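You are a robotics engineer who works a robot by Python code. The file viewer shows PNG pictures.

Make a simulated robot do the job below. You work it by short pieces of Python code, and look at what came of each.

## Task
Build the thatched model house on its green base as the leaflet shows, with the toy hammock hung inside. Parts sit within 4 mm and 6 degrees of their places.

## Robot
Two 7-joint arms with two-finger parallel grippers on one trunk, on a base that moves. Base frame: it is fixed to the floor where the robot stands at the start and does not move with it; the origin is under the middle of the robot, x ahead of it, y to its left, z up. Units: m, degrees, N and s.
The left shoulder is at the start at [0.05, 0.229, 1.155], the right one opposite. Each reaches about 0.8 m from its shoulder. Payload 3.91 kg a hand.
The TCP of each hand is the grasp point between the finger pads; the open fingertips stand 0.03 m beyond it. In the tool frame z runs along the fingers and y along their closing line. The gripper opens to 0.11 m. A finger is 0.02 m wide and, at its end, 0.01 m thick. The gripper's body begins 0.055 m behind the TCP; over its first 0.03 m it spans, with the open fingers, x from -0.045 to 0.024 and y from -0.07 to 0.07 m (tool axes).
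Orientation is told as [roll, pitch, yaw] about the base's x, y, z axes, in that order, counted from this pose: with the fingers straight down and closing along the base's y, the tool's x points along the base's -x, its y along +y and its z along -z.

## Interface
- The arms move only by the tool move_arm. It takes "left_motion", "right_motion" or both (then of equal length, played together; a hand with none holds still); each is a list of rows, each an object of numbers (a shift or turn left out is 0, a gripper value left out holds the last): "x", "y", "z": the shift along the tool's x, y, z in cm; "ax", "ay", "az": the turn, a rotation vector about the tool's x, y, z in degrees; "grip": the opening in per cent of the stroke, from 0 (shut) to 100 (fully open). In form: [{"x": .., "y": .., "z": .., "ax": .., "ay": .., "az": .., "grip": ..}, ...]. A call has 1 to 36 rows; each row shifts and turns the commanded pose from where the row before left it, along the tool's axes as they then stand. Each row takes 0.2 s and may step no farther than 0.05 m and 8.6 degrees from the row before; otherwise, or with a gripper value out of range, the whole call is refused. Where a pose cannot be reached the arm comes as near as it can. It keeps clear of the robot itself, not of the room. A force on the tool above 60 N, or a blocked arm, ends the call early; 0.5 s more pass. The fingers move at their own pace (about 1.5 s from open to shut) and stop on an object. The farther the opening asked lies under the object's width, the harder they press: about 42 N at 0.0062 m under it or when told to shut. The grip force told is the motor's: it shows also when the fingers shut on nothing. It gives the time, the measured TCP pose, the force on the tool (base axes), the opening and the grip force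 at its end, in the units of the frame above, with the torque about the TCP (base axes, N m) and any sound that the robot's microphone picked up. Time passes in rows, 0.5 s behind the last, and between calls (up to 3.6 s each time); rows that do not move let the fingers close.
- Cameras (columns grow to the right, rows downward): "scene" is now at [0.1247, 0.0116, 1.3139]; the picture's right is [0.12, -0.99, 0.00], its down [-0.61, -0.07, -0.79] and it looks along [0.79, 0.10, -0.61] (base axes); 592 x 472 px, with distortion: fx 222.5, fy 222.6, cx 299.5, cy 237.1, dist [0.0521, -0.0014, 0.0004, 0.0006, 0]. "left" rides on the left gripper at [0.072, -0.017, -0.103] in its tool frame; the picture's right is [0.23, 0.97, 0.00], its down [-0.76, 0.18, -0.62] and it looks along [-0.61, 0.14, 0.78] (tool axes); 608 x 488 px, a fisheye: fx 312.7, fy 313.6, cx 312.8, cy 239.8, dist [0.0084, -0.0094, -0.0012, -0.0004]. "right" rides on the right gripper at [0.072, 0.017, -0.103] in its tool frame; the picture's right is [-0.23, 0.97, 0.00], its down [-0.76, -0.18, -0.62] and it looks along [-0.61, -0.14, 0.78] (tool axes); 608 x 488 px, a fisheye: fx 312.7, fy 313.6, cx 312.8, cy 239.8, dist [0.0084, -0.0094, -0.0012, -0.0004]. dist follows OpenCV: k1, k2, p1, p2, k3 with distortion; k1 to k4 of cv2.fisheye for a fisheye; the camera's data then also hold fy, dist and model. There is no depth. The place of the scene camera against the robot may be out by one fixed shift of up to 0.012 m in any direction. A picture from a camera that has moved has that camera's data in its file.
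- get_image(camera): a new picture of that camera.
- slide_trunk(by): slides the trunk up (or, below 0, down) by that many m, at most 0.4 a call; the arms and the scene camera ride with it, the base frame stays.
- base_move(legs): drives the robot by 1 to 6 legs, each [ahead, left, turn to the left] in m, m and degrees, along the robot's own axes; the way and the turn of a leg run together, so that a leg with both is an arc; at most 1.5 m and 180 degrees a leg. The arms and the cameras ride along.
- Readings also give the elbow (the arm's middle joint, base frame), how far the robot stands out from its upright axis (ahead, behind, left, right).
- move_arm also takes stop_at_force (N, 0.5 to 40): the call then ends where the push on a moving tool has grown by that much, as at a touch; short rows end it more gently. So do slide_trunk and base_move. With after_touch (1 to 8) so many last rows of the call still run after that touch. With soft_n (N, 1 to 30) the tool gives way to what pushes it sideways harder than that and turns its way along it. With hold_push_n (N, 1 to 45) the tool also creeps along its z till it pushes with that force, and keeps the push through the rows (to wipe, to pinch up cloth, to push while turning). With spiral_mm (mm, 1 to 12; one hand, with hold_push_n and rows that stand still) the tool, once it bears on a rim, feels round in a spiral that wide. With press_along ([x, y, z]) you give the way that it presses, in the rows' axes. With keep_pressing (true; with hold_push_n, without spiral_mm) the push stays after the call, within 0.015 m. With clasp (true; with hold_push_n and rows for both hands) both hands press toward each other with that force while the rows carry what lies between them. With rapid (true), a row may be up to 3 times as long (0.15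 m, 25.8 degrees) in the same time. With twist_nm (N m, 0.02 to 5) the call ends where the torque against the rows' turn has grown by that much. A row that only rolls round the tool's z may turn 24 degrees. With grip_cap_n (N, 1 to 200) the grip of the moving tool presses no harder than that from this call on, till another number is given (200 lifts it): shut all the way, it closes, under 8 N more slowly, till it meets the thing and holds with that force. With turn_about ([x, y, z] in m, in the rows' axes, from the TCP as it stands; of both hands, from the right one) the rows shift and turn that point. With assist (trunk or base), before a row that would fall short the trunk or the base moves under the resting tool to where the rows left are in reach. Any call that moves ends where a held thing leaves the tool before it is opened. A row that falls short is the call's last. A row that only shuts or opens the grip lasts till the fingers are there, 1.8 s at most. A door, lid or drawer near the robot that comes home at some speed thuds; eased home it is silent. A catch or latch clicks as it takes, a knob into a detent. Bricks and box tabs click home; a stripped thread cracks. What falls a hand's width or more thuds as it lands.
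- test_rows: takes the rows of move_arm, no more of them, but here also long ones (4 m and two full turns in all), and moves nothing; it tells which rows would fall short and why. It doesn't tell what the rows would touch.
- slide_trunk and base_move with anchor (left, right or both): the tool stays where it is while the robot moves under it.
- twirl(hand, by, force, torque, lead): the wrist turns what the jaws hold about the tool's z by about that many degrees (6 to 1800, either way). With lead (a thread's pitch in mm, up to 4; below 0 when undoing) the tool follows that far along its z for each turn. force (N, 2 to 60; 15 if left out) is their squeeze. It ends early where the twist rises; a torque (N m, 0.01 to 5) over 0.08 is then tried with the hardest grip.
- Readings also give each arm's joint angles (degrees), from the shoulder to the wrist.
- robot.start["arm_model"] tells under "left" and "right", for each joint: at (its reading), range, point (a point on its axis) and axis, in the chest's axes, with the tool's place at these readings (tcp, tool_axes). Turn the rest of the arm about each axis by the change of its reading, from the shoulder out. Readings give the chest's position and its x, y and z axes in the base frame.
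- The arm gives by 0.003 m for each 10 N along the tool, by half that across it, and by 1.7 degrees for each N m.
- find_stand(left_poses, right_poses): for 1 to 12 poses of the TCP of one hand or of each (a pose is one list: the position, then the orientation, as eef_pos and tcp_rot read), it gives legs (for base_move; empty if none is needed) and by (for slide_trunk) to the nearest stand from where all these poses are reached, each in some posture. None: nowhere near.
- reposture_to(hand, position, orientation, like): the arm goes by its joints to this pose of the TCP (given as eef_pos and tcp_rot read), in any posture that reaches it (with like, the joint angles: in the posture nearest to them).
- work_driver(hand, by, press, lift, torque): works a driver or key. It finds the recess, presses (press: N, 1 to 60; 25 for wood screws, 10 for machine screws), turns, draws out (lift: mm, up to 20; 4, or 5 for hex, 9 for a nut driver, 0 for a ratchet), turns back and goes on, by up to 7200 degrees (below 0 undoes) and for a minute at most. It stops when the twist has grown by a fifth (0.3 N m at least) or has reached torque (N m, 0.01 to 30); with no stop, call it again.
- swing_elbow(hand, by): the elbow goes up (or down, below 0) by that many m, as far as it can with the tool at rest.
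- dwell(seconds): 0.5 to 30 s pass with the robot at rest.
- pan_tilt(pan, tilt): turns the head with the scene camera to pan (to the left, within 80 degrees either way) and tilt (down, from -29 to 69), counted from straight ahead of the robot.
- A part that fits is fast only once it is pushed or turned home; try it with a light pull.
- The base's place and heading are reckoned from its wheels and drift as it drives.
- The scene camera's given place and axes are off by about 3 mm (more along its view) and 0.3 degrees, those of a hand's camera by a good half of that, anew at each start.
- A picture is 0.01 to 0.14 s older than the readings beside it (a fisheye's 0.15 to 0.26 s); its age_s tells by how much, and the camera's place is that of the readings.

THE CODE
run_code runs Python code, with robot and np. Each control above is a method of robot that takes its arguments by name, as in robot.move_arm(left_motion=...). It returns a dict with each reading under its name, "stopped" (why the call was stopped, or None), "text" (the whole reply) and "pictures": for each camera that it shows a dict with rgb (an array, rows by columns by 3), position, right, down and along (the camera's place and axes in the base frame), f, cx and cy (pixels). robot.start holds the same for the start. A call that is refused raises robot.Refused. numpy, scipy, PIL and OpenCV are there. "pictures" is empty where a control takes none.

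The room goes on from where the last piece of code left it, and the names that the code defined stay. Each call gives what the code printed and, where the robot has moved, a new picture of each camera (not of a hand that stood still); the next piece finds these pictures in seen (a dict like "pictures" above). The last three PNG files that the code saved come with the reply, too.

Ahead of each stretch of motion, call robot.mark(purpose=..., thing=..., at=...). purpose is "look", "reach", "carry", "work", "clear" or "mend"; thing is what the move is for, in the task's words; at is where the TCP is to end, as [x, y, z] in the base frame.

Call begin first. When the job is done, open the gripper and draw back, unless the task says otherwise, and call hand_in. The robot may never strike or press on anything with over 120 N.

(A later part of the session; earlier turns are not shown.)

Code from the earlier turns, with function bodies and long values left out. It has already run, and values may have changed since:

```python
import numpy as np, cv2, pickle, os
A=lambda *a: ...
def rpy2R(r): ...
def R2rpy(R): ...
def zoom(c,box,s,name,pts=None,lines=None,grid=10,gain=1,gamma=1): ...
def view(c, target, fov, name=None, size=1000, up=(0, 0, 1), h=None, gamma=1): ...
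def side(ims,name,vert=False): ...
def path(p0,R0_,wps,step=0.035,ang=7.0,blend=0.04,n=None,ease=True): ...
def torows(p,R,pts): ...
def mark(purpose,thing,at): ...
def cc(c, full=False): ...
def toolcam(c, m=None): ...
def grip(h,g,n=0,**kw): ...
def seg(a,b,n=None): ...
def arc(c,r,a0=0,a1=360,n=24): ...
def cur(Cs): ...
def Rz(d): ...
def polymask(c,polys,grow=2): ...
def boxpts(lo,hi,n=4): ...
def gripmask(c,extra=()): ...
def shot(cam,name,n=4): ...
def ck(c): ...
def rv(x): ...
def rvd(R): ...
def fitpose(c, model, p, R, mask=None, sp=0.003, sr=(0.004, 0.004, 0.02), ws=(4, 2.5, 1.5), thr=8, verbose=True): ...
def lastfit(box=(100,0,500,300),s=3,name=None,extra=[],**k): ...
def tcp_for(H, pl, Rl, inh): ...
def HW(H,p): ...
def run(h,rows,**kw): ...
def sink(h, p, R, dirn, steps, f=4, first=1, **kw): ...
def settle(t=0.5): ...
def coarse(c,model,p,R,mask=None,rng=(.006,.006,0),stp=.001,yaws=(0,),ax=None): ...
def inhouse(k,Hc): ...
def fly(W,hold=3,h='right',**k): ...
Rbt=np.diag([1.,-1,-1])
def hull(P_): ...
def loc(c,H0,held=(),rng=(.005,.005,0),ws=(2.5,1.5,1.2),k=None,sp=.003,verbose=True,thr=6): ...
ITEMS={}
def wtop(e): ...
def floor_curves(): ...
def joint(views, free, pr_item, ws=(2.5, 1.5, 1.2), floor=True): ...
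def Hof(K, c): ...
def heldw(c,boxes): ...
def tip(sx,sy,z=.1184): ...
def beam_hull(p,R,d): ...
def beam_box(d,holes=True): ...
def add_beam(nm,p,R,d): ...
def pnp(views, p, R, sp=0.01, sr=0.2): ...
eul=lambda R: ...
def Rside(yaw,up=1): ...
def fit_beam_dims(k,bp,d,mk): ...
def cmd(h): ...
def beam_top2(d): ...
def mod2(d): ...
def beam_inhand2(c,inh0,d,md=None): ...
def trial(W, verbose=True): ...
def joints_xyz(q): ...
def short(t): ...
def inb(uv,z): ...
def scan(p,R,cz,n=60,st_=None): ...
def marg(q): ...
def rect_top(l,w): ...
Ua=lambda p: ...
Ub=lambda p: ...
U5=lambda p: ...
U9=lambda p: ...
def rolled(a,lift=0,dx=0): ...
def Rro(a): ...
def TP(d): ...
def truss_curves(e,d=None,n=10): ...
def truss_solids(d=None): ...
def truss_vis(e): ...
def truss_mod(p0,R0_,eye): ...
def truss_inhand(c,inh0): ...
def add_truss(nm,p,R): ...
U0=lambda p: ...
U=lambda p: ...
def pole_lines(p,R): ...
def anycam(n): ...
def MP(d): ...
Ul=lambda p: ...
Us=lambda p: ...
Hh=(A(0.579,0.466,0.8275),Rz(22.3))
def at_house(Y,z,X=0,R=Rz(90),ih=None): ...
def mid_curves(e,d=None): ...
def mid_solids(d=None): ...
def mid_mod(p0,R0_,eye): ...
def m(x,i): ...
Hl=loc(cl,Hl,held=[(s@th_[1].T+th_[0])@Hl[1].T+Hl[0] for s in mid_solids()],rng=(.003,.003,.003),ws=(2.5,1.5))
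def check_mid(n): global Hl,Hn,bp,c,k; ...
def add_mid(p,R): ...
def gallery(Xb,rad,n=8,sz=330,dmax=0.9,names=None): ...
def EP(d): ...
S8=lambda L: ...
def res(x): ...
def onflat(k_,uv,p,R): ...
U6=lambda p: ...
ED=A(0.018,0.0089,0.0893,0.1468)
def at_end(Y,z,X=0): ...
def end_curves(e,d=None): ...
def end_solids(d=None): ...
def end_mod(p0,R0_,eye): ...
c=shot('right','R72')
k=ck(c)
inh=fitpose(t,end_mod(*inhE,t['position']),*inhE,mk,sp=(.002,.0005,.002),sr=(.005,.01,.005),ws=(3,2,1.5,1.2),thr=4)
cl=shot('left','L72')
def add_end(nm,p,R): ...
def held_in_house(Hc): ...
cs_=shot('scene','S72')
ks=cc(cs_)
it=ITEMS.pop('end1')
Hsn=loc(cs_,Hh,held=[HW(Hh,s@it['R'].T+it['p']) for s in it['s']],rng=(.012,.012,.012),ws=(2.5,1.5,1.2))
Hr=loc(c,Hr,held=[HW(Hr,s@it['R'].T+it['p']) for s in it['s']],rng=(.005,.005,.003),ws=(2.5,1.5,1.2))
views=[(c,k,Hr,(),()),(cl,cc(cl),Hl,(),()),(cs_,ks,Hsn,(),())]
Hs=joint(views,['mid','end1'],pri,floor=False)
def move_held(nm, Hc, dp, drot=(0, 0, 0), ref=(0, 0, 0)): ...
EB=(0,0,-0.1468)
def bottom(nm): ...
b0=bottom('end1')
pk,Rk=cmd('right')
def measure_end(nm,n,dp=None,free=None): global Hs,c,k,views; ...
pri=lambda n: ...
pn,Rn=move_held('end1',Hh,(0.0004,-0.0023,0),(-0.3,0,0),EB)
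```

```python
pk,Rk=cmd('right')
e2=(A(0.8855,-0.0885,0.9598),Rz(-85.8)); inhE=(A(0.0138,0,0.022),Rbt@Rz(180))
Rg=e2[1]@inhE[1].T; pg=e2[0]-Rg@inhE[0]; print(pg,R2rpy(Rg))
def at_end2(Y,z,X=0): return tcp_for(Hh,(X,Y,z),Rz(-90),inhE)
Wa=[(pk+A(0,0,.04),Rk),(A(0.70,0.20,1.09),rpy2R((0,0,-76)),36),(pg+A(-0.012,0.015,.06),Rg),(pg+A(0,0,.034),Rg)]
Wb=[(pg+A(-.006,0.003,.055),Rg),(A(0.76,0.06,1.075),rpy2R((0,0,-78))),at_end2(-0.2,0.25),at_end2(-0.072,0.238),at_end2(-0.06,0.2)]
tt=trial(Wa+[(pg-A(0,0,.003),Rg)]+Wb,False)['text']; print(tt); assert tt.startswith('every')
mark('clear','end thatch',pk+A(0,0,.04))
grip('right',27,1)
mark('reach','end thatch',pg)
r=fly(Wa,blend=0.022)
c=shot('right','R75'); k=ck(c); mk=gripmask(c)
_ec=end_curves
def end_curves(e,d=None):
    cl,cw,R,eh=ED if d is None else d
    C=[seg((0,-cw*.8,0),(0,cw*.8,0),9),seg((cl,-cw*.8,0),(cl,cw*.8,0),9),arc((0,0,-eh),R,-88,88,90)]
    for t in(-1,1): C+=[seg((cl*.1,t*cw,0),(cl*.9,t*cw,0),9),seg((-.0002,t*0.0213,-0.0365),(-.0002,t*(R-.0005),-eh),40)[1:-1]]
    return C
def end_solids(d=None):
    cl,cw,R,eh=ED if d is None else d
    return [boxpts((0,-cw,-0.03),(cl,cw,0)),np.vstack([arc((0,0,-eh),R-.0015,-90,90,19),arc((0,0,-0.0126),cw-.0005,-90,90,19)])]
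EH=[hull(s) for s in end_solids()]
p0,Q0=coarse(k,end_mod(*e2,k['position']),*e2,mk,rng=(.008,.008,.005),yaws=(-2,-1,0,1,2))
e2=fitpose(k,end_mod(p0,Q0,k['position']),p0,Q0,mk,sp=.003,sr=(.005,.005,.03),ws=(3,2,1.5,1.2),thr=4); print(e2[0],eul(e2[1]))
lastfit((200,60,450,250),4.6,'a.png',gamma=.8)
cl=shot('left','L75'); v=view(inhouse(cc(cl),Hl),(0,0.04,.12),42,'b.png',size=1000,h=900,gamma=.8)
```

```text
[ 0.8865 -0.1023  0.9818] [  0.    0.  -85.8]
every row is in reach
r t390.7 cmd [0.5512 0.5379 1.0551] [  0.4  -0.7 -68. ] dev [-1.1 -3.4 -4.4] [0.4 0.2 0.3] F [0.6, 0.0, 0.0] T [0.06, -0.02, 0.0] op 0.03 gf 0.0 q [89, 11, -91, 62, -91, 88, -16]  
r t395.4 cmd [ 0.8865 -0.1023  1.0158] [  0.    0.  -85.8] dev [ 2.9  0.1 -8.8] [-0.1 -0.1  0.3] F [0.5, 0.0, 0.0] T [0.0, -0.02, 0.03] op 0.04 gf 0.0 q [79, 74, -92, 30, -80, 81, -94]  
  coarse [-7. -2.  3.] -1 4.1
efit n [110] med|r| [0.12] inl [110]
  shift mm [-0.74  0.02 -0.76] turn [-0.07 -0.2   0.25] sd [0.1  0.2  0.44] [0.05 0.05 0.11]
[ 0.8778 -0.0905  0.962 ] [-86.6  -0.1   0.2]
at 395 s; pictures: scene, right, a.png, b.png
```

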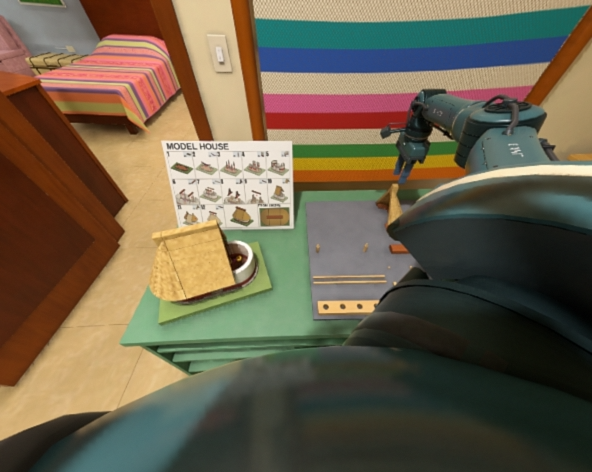

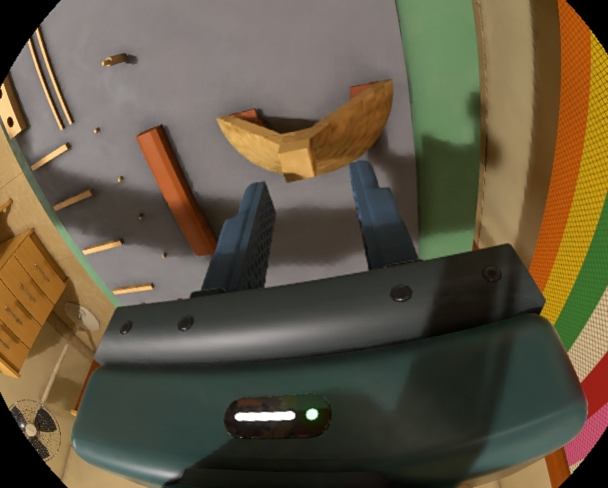

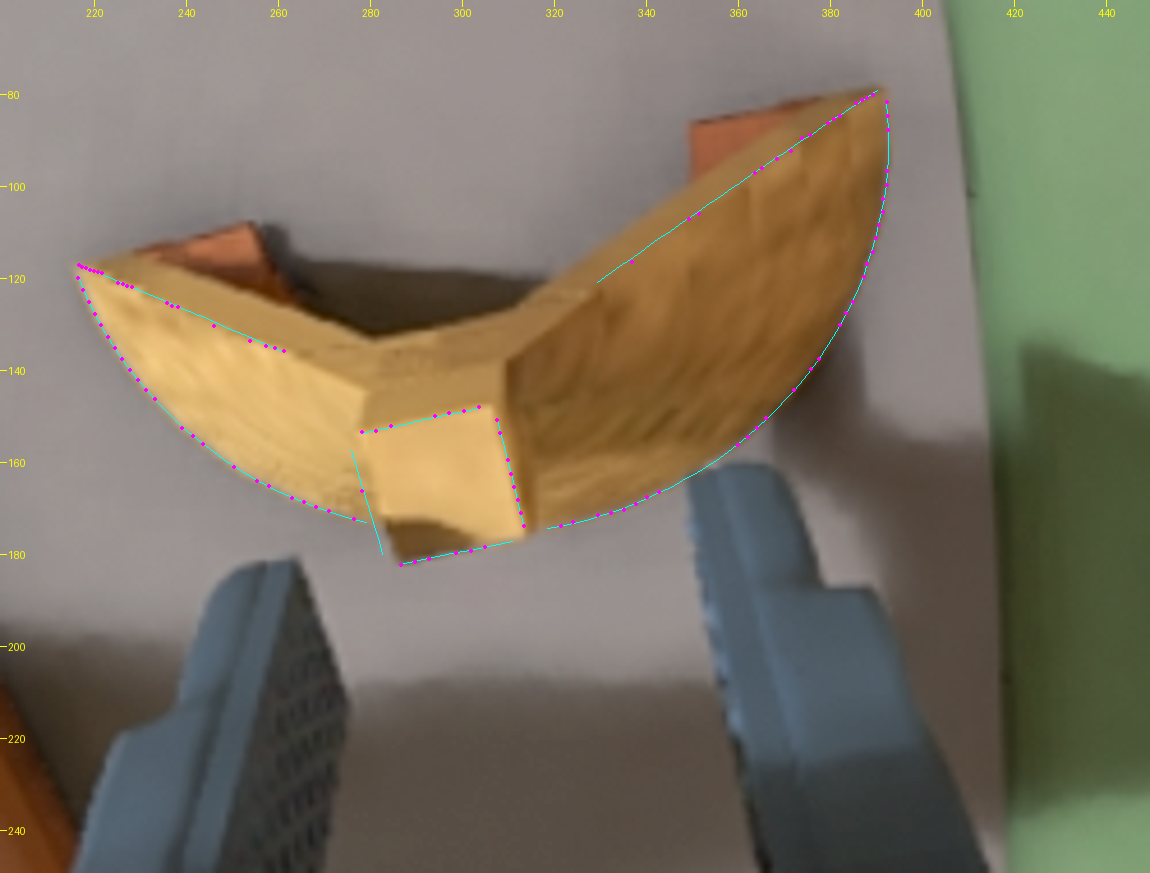

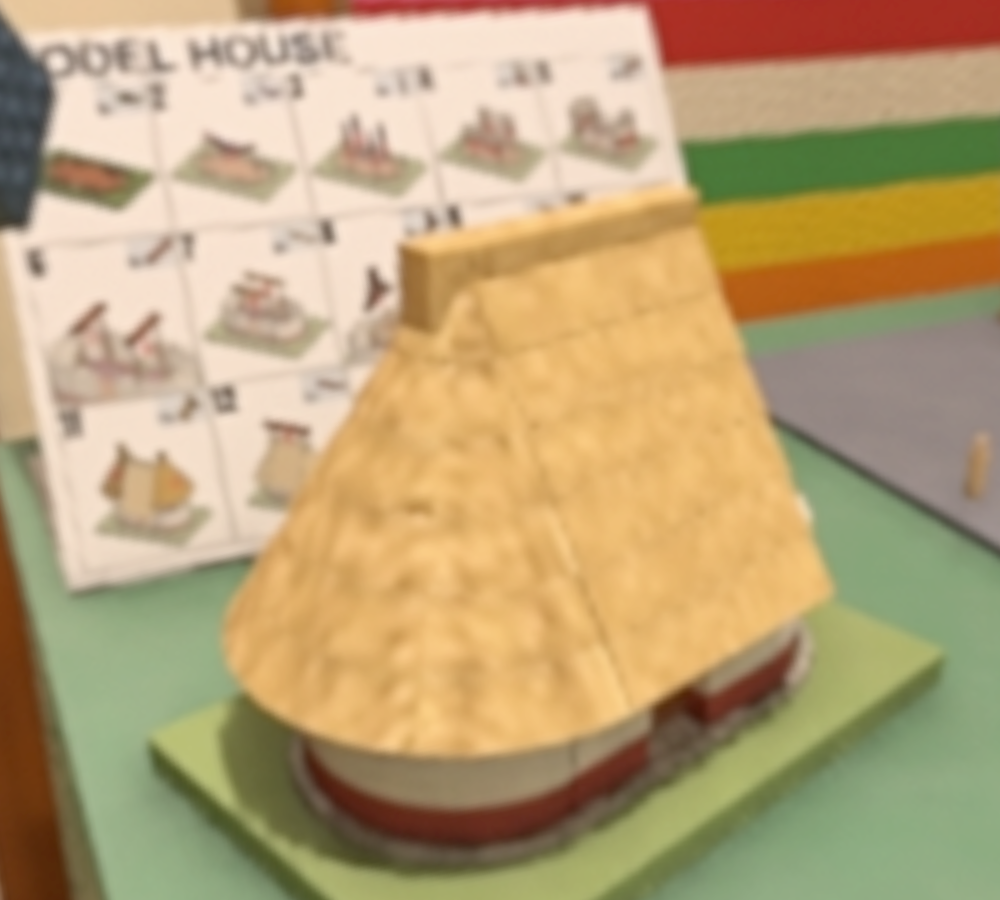

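```python
Rg=rpy2R((0,0,-86.3)); pg=e2[0]+A(0.0003,0,0)-Rg@inhE[0]
pk,Rk=cmd('right')
pts=path(pk,Rk,[(pg+A(0,0,0.016),Rg,28),(pg,Rg)],step=0.008,blend=0.004)
r=run('right',torows(pk,Rk,pts),stop_at_force=4)
r=grip('right',0,0,grip_cap_n=28); assert 0.014<r['right_opening']<0.020
mark('carry','end thatch',at_end2(-0.0600,0.204)[0])
pk,Rk=cmd('right')
Wb=[(pk+A(-.008,0.003,.06),Rk),(A(0.76,0.06,1.08),rpy2R((0,0,-78))),at_end2(-0.17,0.255),at_end2(-0.09,0.246),at_end2(-0.071,0.234)]
r=fly(Wb,blend=0.025,step=0.036)
c=shot('right','R76'); k=ck(c); pk,Rk=cmd('right'); t=toolcam(c); mk=gripmask(c)
Hr=(A(0.5793,0.4668,0.8285),Rz(22.3))
mk2=mk|polymask(k,[HW(Hr,s@ITEMS['mid']['R'].T+ITEMS['mid']['p']) for s in ITEMS['mid']['s']],1)
inh=fitpose(t,end_mod(*inhE,t['position']),*inhE,mk,sp=(.002,.0005,.002),sr=(.005,.01,.005),ws=(3,2,1.5,1.2),thr=4); print((inh[0]*1000).round(2),rvd(inh[1]@inhE[1].T).round(2))
lastfit((180,0,460,230),4,'a.png')
add_end('end-1',*held_in_house(Hr)); Hs[0]=Hr
pri=lambda n: A(.0005,.0005,.0007,.002,.002,.004) if n in('mid','end1') else A(.003,.003,.003,.004,.004,.01)
measure_end('end-1','76b',free=['end-1'])
for i,(f,box,s_) in ((0,('b',(180,0,460,230),4)),(2,('c',(135,205,295,335),7))): zoom(views[i][1],box,s_,f+'.png',lines=cur(joint.curves[i]),grid=20)
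```

```text
r t397.2 cmd [ 0.8789 -0.1043  0.984 ] [  0.    0.  -86.3] dev [  2.3   1.4 -11.2] [0.2 0.  0.6] F [-0.3, -0.6, -0.3] T [-0.02, 0.0, 0.03] op 0.0305 gf 0.1 q [73, 75, -92, 33, -77, 76, -92]  
r t398.3 cmd [ 0.8789 -0.1043  0.984 ] [  0.    0.  -86.3] dev [  2.6   1.1 -11. ] [0.  0.  0.4] F [1.1, 0.4, 0.0] T [-0.04, -0.04, 0.01] op 0.0171 gf 24.7 q [73, 74, -92, 33, -77, 76, -92]  
r t402.8 cmd [0.6112 0.3875 1.0835] [  0.    0.  -67.7] dev [ 0.  -1.5 -6.6] [0.5 0.2 0.3] F [-0.8, 0.1, -0.5] T [0.01, 0.02, -0.01] op 0.0171 gf 24.6 q [89, 42, -88, 92, -90, 91, -17]  
efit n [90] med|r| [0.16] inl [90]
  shift mm [-0.38 -0.17 -0.81] turn [ 0.12 -0.02 -0.27] sd [0.22 0.32 0.39] [0.1  0.06 0.12]
[13.42 -0.17 21.19] [ 0.12 -0.02 -0.27]
efit n [208, 250, 419] med|r| [0.13, 0.1, 0.11] inl [203, 244, 407]
  end-1 [ -1.2 -72.8 231.2] +- [0.3 0.2 0.2] [  0.1   0.2 -89.5]
  R76b [0.5799 0.4668 0.8309] [-0.27 -0.12 22.05]
  L76b [0.5788 0.4658 0.8262] [-0.1   0.02 22.45]
  S76b [0.5784 0.4715 0.8257] [-0.26 -0.15 21.99]
efit n [210, 237, 445] med|r| [0.12, 0.08, 0.12] inl [206, 234, 433]
  end-1 [ -1.4 -72.8 231. ] +- [0.3 0.2 0.2] [  0.2   0.1 -89.5]
  R76b [0.5799 0.4668 0.8311] [-0.26 -0.14 22.04]
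  L76b [0.579  0.4657 0.826 ] [-0.09  0.05 22.46]
  S76b [0.5785 0.4718 0.825 ] [-0.29  0.07 22.1 ]
bottom [ -1.3 -72.4  84.2] [-89.5   0.2   0. ] | by hand cam [ -1.1 -72.3  84.1] [-89.5   0.3  -0.2] F [-0.8, 0.1, -0.5]
at 403 s; pictures: scene, right, a.png, b.png, c.png
```

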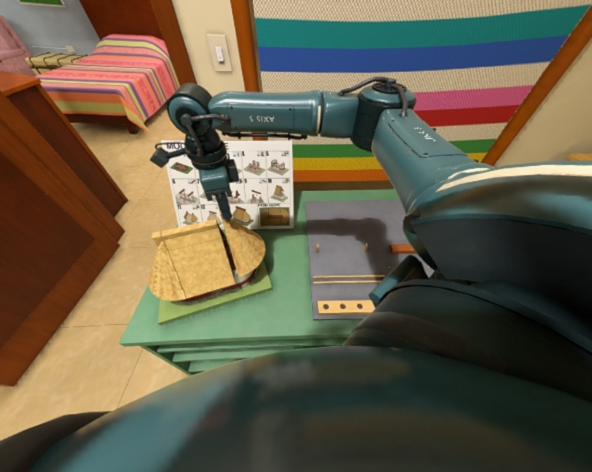

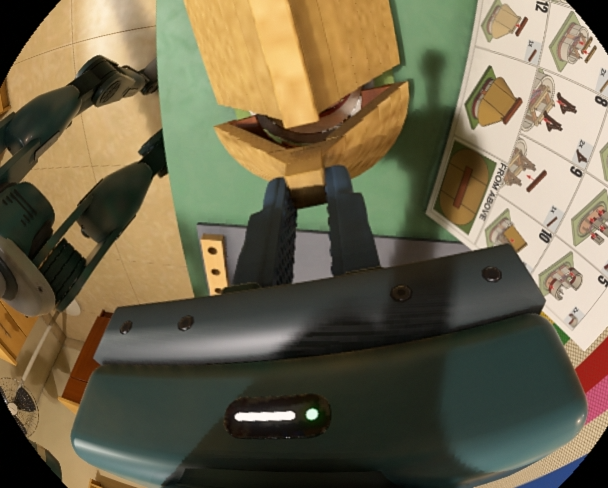

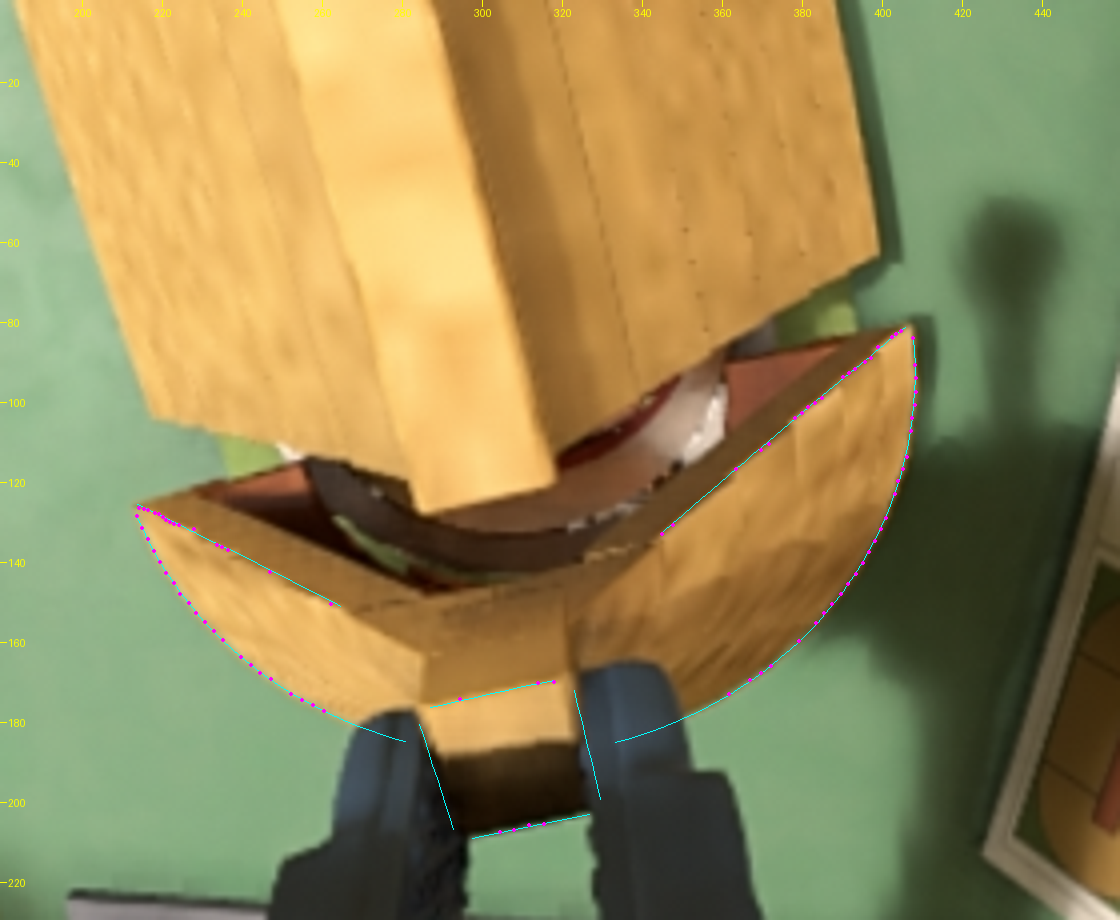

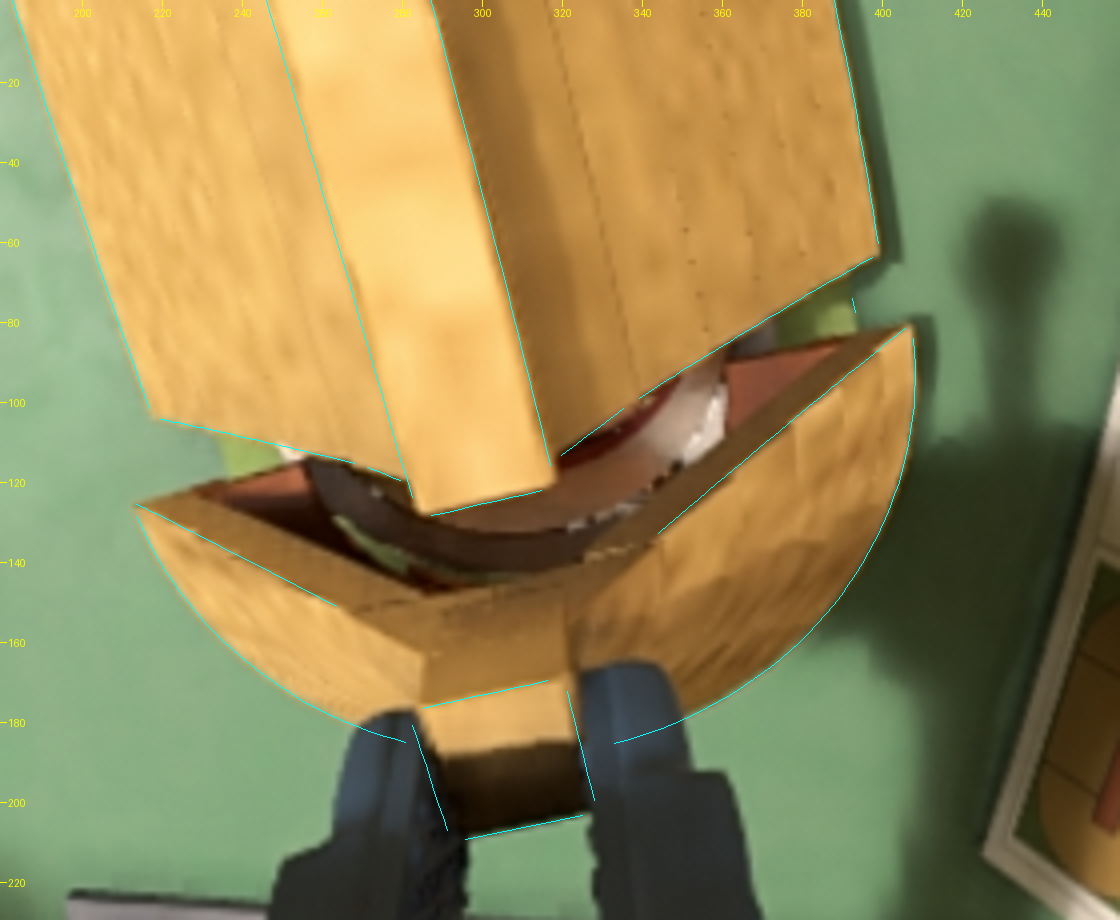

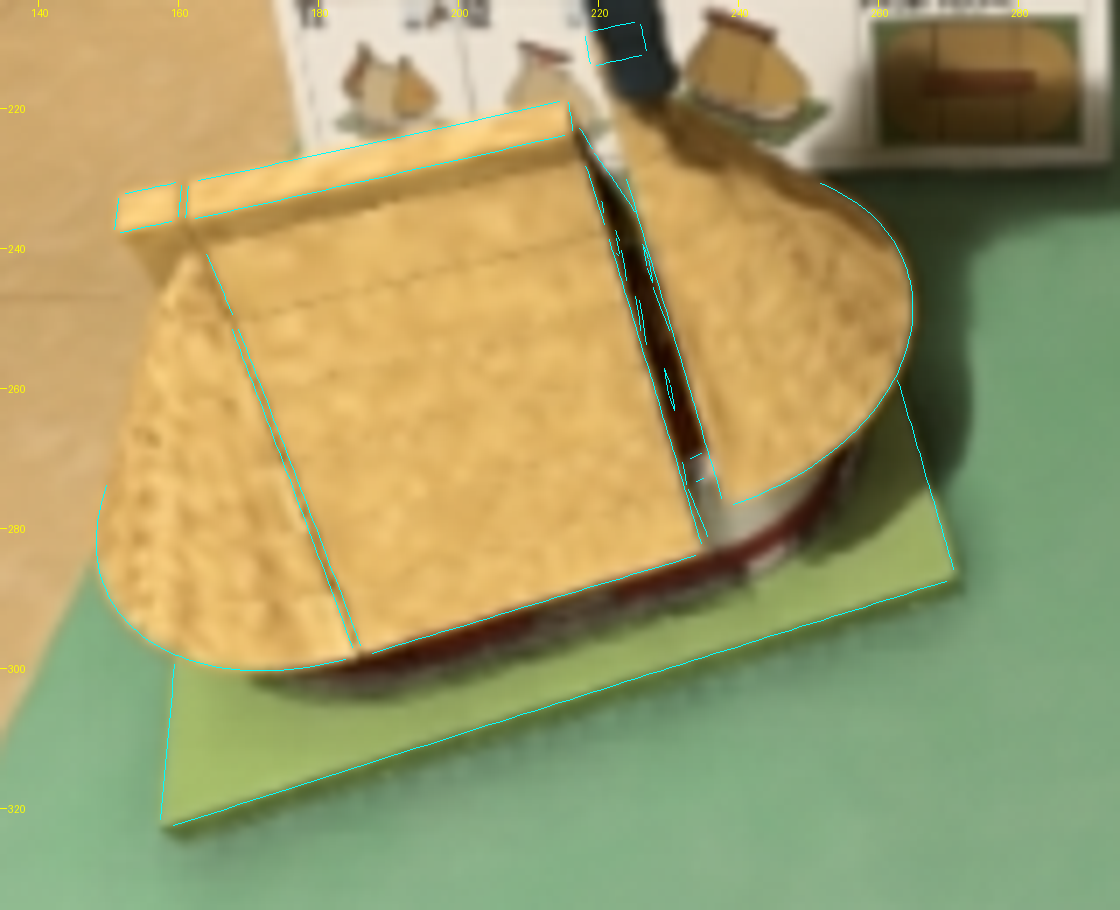

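```python
pn,Rn=move_held('end-1',Hh,(0.0017,0.0100,-0.016),(-0.1,0,-0.35),EB)
pk,Rk=cmd('right')
r=run('right',torows(pk,Rk,path(pk,Rk,[(pk+(pn-pk)*A(.75,.75,.45),Rn),(pn,Rn)],step=0.006,blend=0.003))+[{}]*3,stop_at_force=3)
measure_end('end-1','77',free=['end-1'])
for i,(f,box,s_) in ((0,('b',(190,40,430,220),4.6)),(2,('c',(135,205,295,335),7))): zoom(views[i][1],box,s_,f+'.png',lines=cur(joint.curves[i]),grid=20)
```

```text
r t404.6 cmd [0.6088 0.3977 1.0675] [  0.   -0.1 -68.1] dev [-0.6 -1.5 -7.3] [0.4 0.2 0.2] F [-0.3, 0.4, -1.0] T [0.03, 0.02, 0.01] op 0.0171 gf 24.8 q [89, 40, -90, 91, -91, 89, -16]  
efit n [194, 250, 423] med|r| [0.15, 0.12, 0.17] inl [190, 243, 384]
  end-1 [  0.3 -62.1 216.5] +- [0.3 0.2 0.2] [  0.1  -0.  -90.5]
  R77 [0.5791 0.467  0.8304] [-0.12 -0.12 22.41]
  L77 [0.5795 0.4648 0.8261] [-0.26 -0.13 22.16]
  S77 [0.5778 0.4704 0.8264] [-0.69 -0.12 21.22]
efit n [189, 260, 399] med|r| [0.15, 0.12, 0.15] inl [186, 256, 377]
  end-1 [  0.3 -62.1 216.6] +- [0.2 0.2 0.2] [  0.2  -0.  -90.6]
  R77 [0.5791 0.4671 0.8306] [-0.14 -0.18 22.37]
  L77 [0.5796 0.4647 0.8261] [-0.31 -0.21 22.09]
  S77 [0.5776 0.47   0.8269] [-0.74 -0.2  21.15]
bottom [  0.6 -61.8  69.8] [-90.6   0.1   0.1] | by hand cam [  0.8 -62.6  68.8] [-90.2   0.1  -0.3] F [-0.3, 0.4, -1.0]
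at 405 s; pictures: scene, right, b.png, c.png
```

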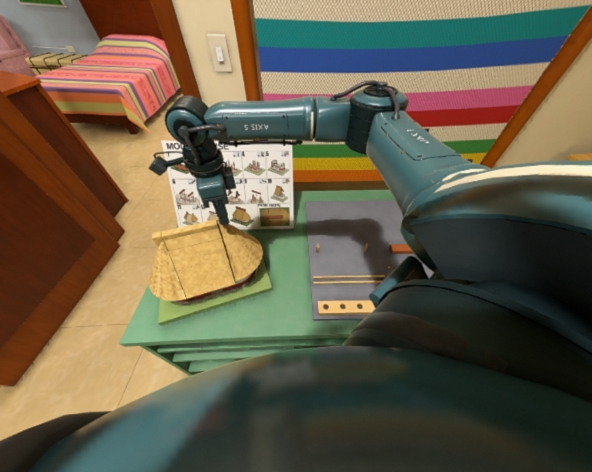

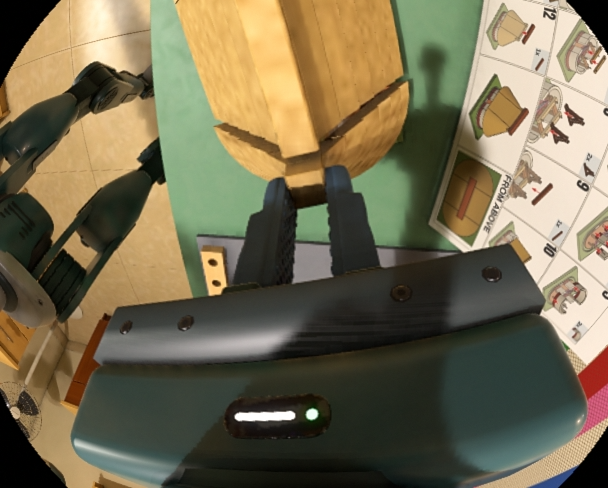

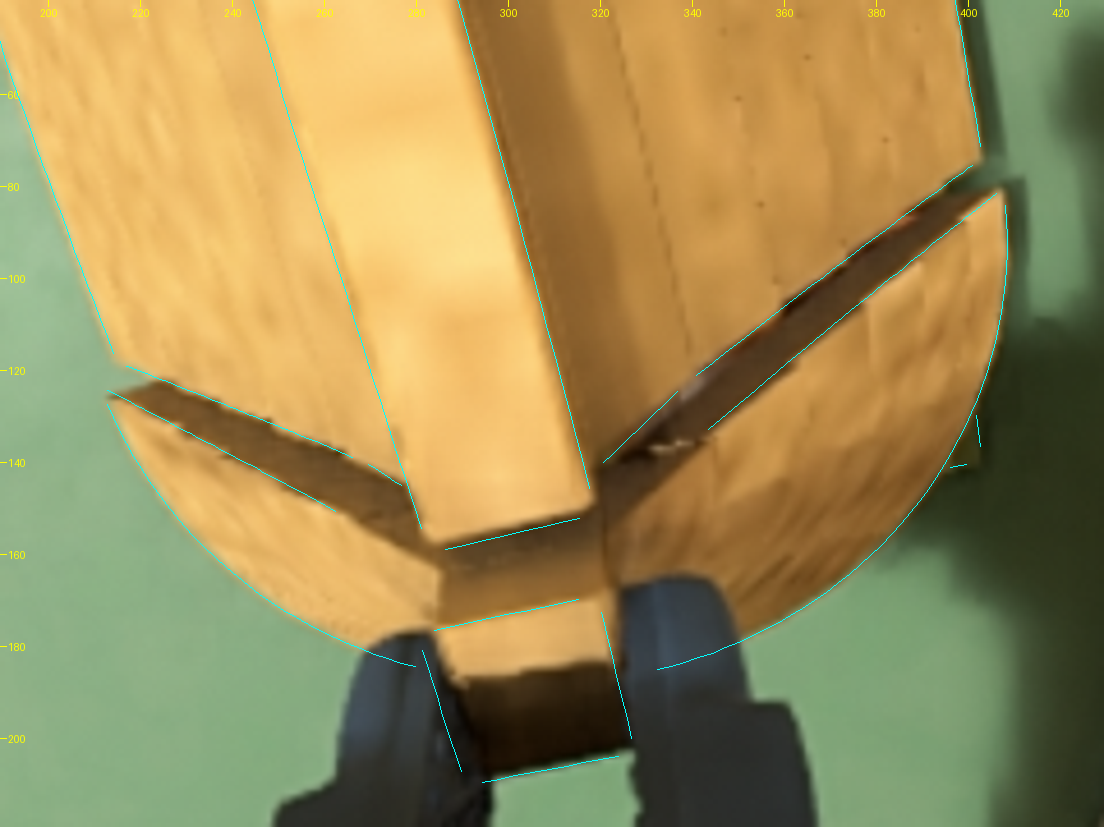

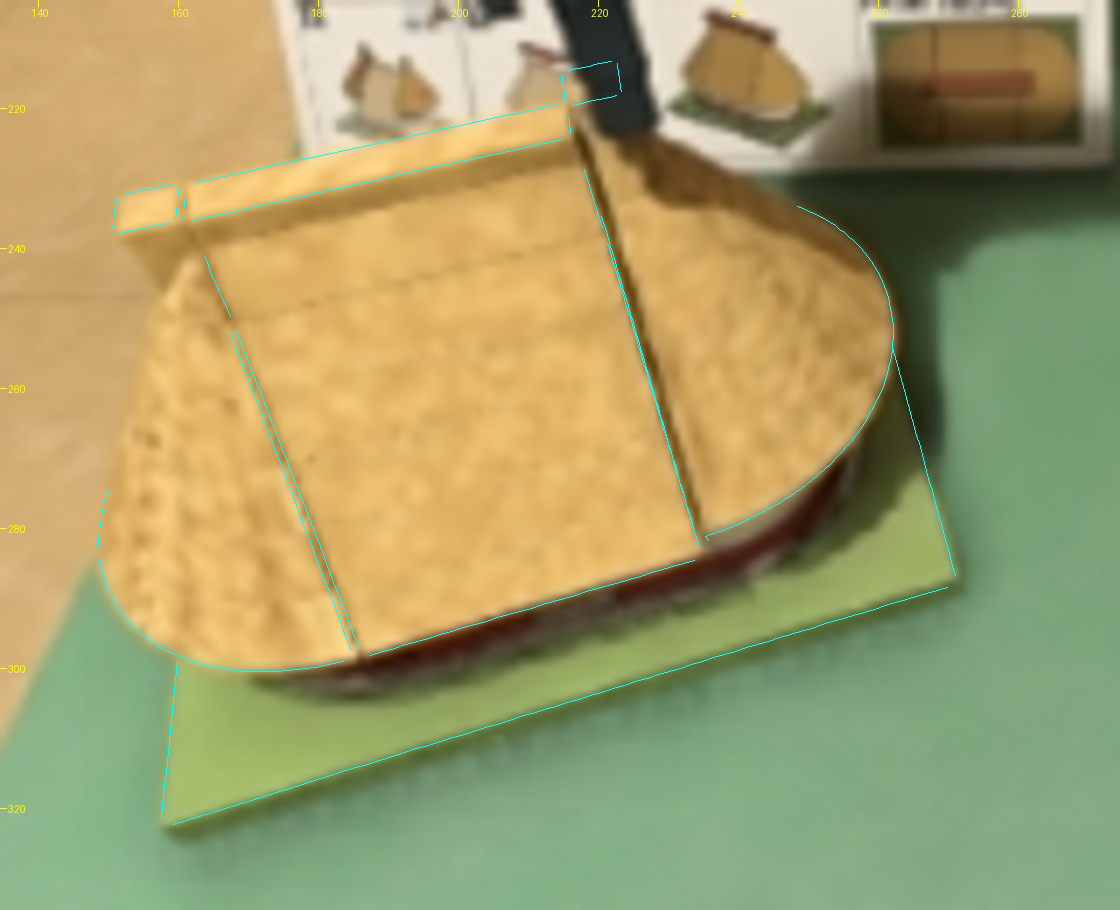

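```python
pn,Rn=move_held('end-1',Hh,(-0.0002,0.0022,0),(0,0,0.2),EB)
r=sink('right',pn,Rn,(0,0,-1),[0.7,1,1.5,1.5,1.5,1.5,1.5,1.5,1.2,1.2,1.2,1.2,1.2,1.2],f=3,first=2)
settle()
measure_end('end-1','78',free=['mid','end1','end-1'])
for i,(f,box,s_) in ((0,('a',(190,40,430,220),4.6)),(1,('b',(220,10,430,190),5)),(2,('c',(135,205,295,335),7))): zoom(views[i][1],box,s_,f+'.png',grid=20)
```

```text
stop; left to go [ 0.  0. -5.]
r t407.4 cmd [0.6078 0.3997 1.0546] [  0.   -0.1 -67.9] dev [ 0.3 -2.6 -4.4] [0.4 0.2 0.3] F [0.1, -0.3, 0.3] T [-0.05, -0.03, 0.01] op 0.0171 gf 24.2 q [88, 39, -90, 91, -92, 88, -17] STOP stopped in row 12 (right hand): the force on the tool changed by as much as was asked; the commanded pose now  
efit n [194, 270, 405] med|r| [0.16, 0.13, 0.12] inl [192, 265, 395]
  mid [  1.1  -0.3 202.7] +- [0.3 0.3 0.3] [ 0.2 -0.1 90. ]
  end1 [  0.2  59.9 204.6] +- [0.3 0.3 0.3] [ 0.  -0.3 89.7]
  end-1 [  0.6 -60.5 204.3] +- [0.4 0.3 0.3] [ -0.2   0.1 -90.4]
  R78 [0.5795 0.4677 0.8292] [-0.   -0.36 22.43]
  L78 [0.5796 0.4652 0.8257] [-0.29 -0.16 22.24]
  S78 [0.577  0.4701 0.8275] [-0.67 -0.35 21.48]
efit n [192, 281, 429] med|r| [0.16, 0.13, 0.12] inl [189, 277, 409]
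  mid [  1.   -0.3 202.9] +- [0.3 0.3 0.3] [ 0.2 -0.1 90. ]
  end1 [  0.3  59.9 204.6] +- [0.3 0.3 0.3] [-0.  -0.3 89.7]
  end-1 [  0.6 -60.5 204.4] +- [0.4 0.3 0.3] [ -0.3   0.1 -90.5]
  R78 [0.5794 0.4678 0.8291] [ 0.02 -0.34 22.56]
  L78 [0.5797 0.4652 0.8256] [-0.26 -0.22 22.36]
  S78 [0.5769 0.4702 0.8277] [-0.62 -0.42 21.6 ]
bottom [ -0.1 -60.7  57.6] [-90.5  -0.1  -0.3] | by hand cam [  0.  -60.7  57.4] [-90.1  -0.1  -0.5] F [-0.2, 0.4, 0.2]
at 408 s; pictures: scene, right, a.png, b.png, c.png
```

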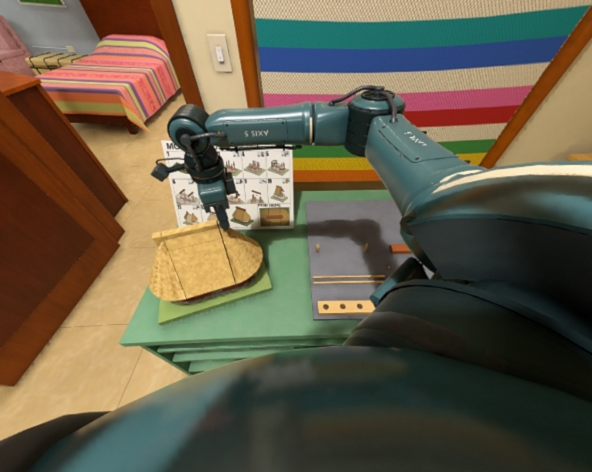

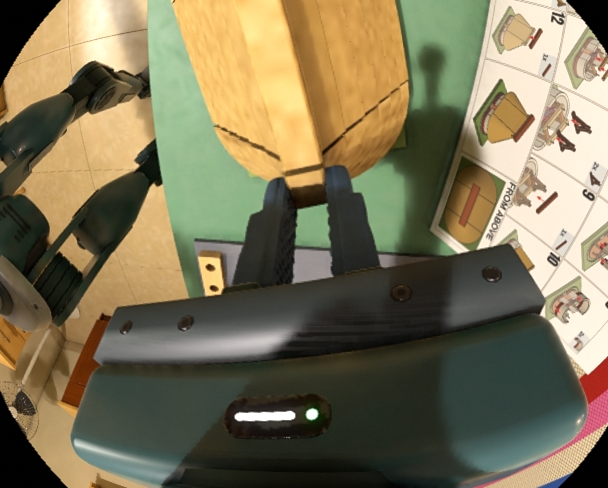

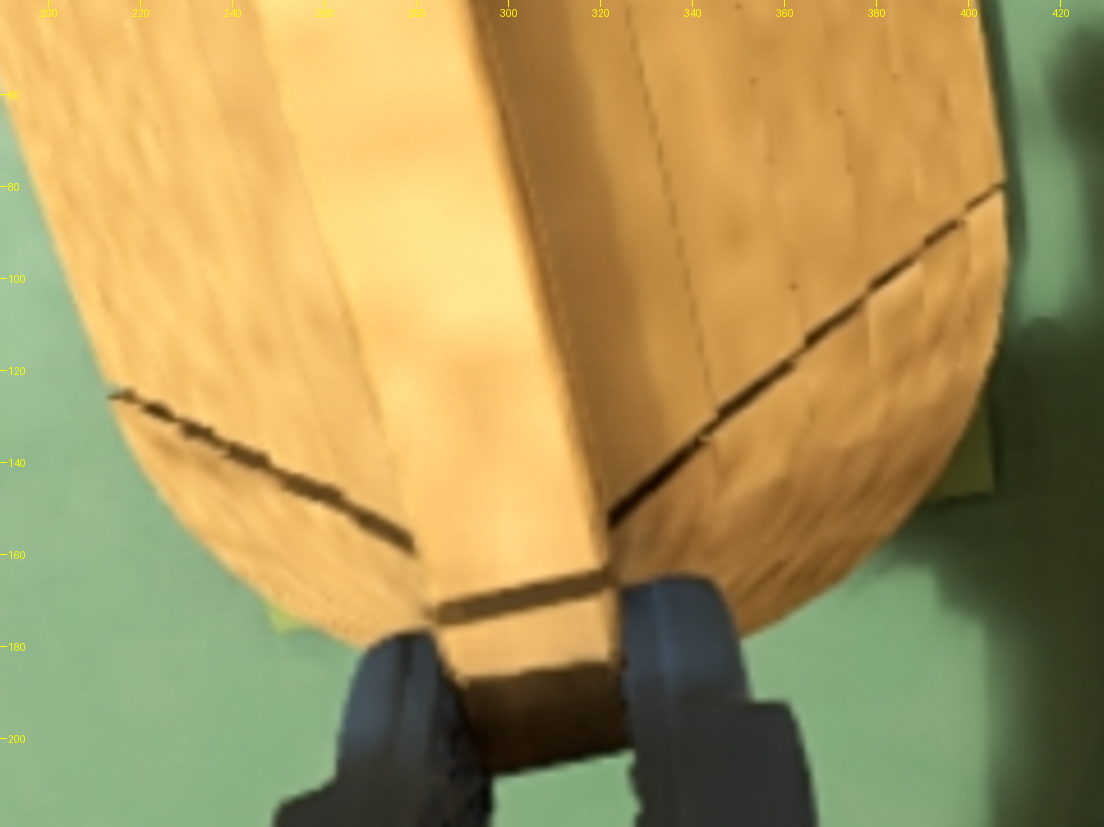

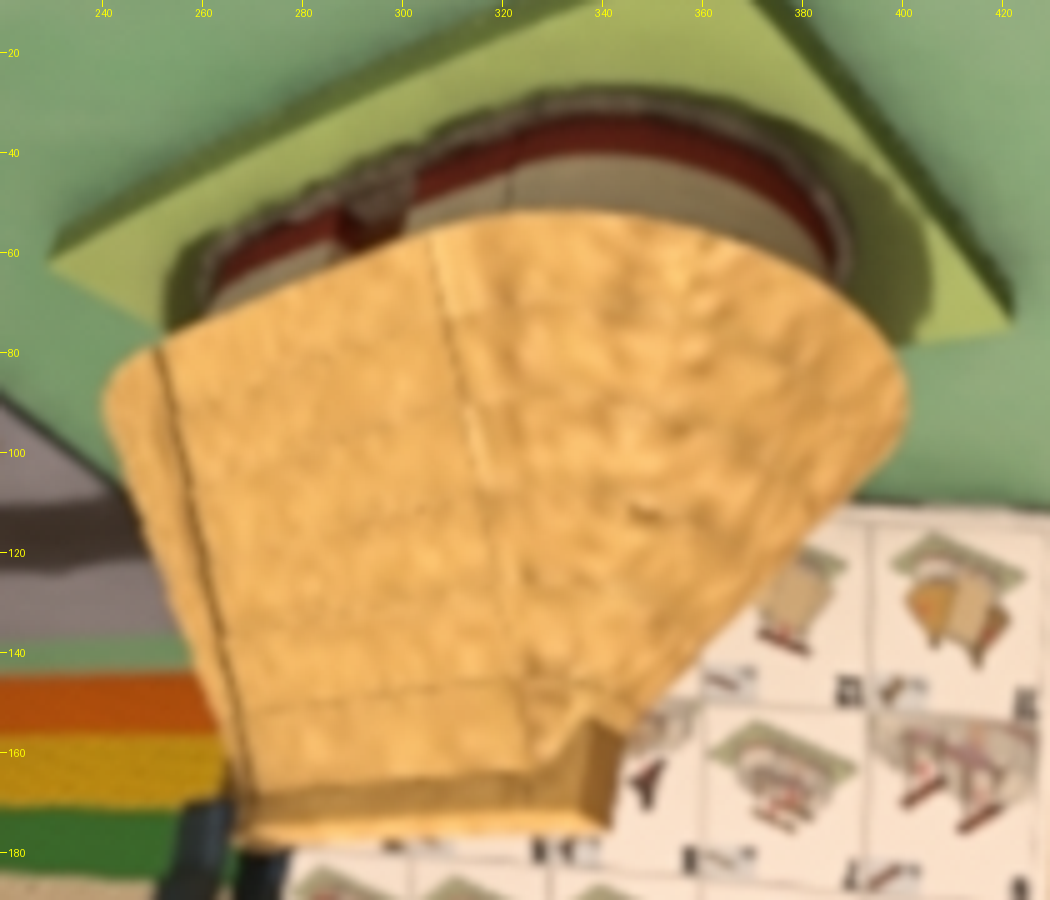

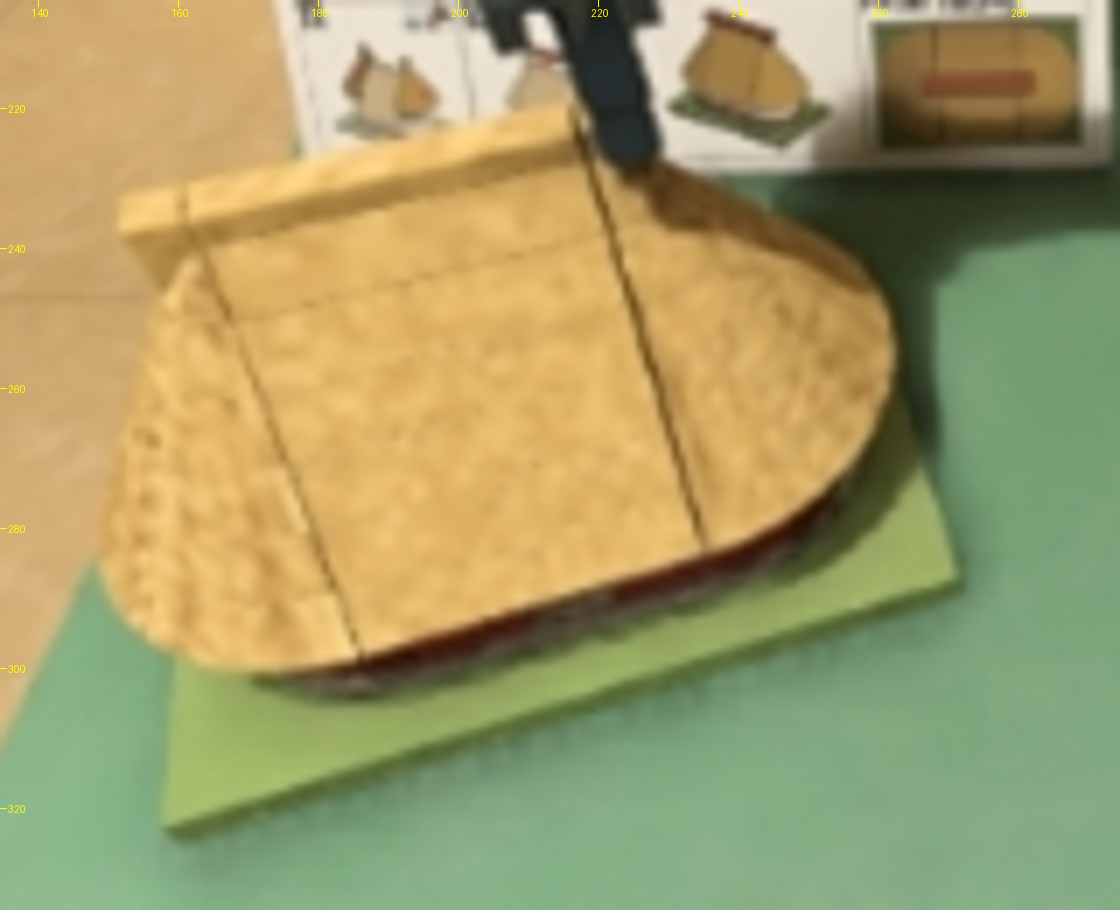

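```python
Xc=A(0.719,-0.087,0.82)
side(gallery(Xc,0.035,8,names=['R50','R51','R52','R53','R57','R75','R35','L3']),'a.png',vert=True)
side(gallery(A(0.731,-0.25,0.82),0.035,8,names=['R60','R42','R39','R22','R23','R27','R2','R75']),'b.png',vert=True)
```

```text
['R50', 'R51', 'R52', 'R53', 'R57', 'R75', 'R35', 'L3']
['R60', 'R42', 'R39', 'R22', 'R23', 'R27', 'R2', 'R75']
at 408 s; pictures: a.png, b.png
```

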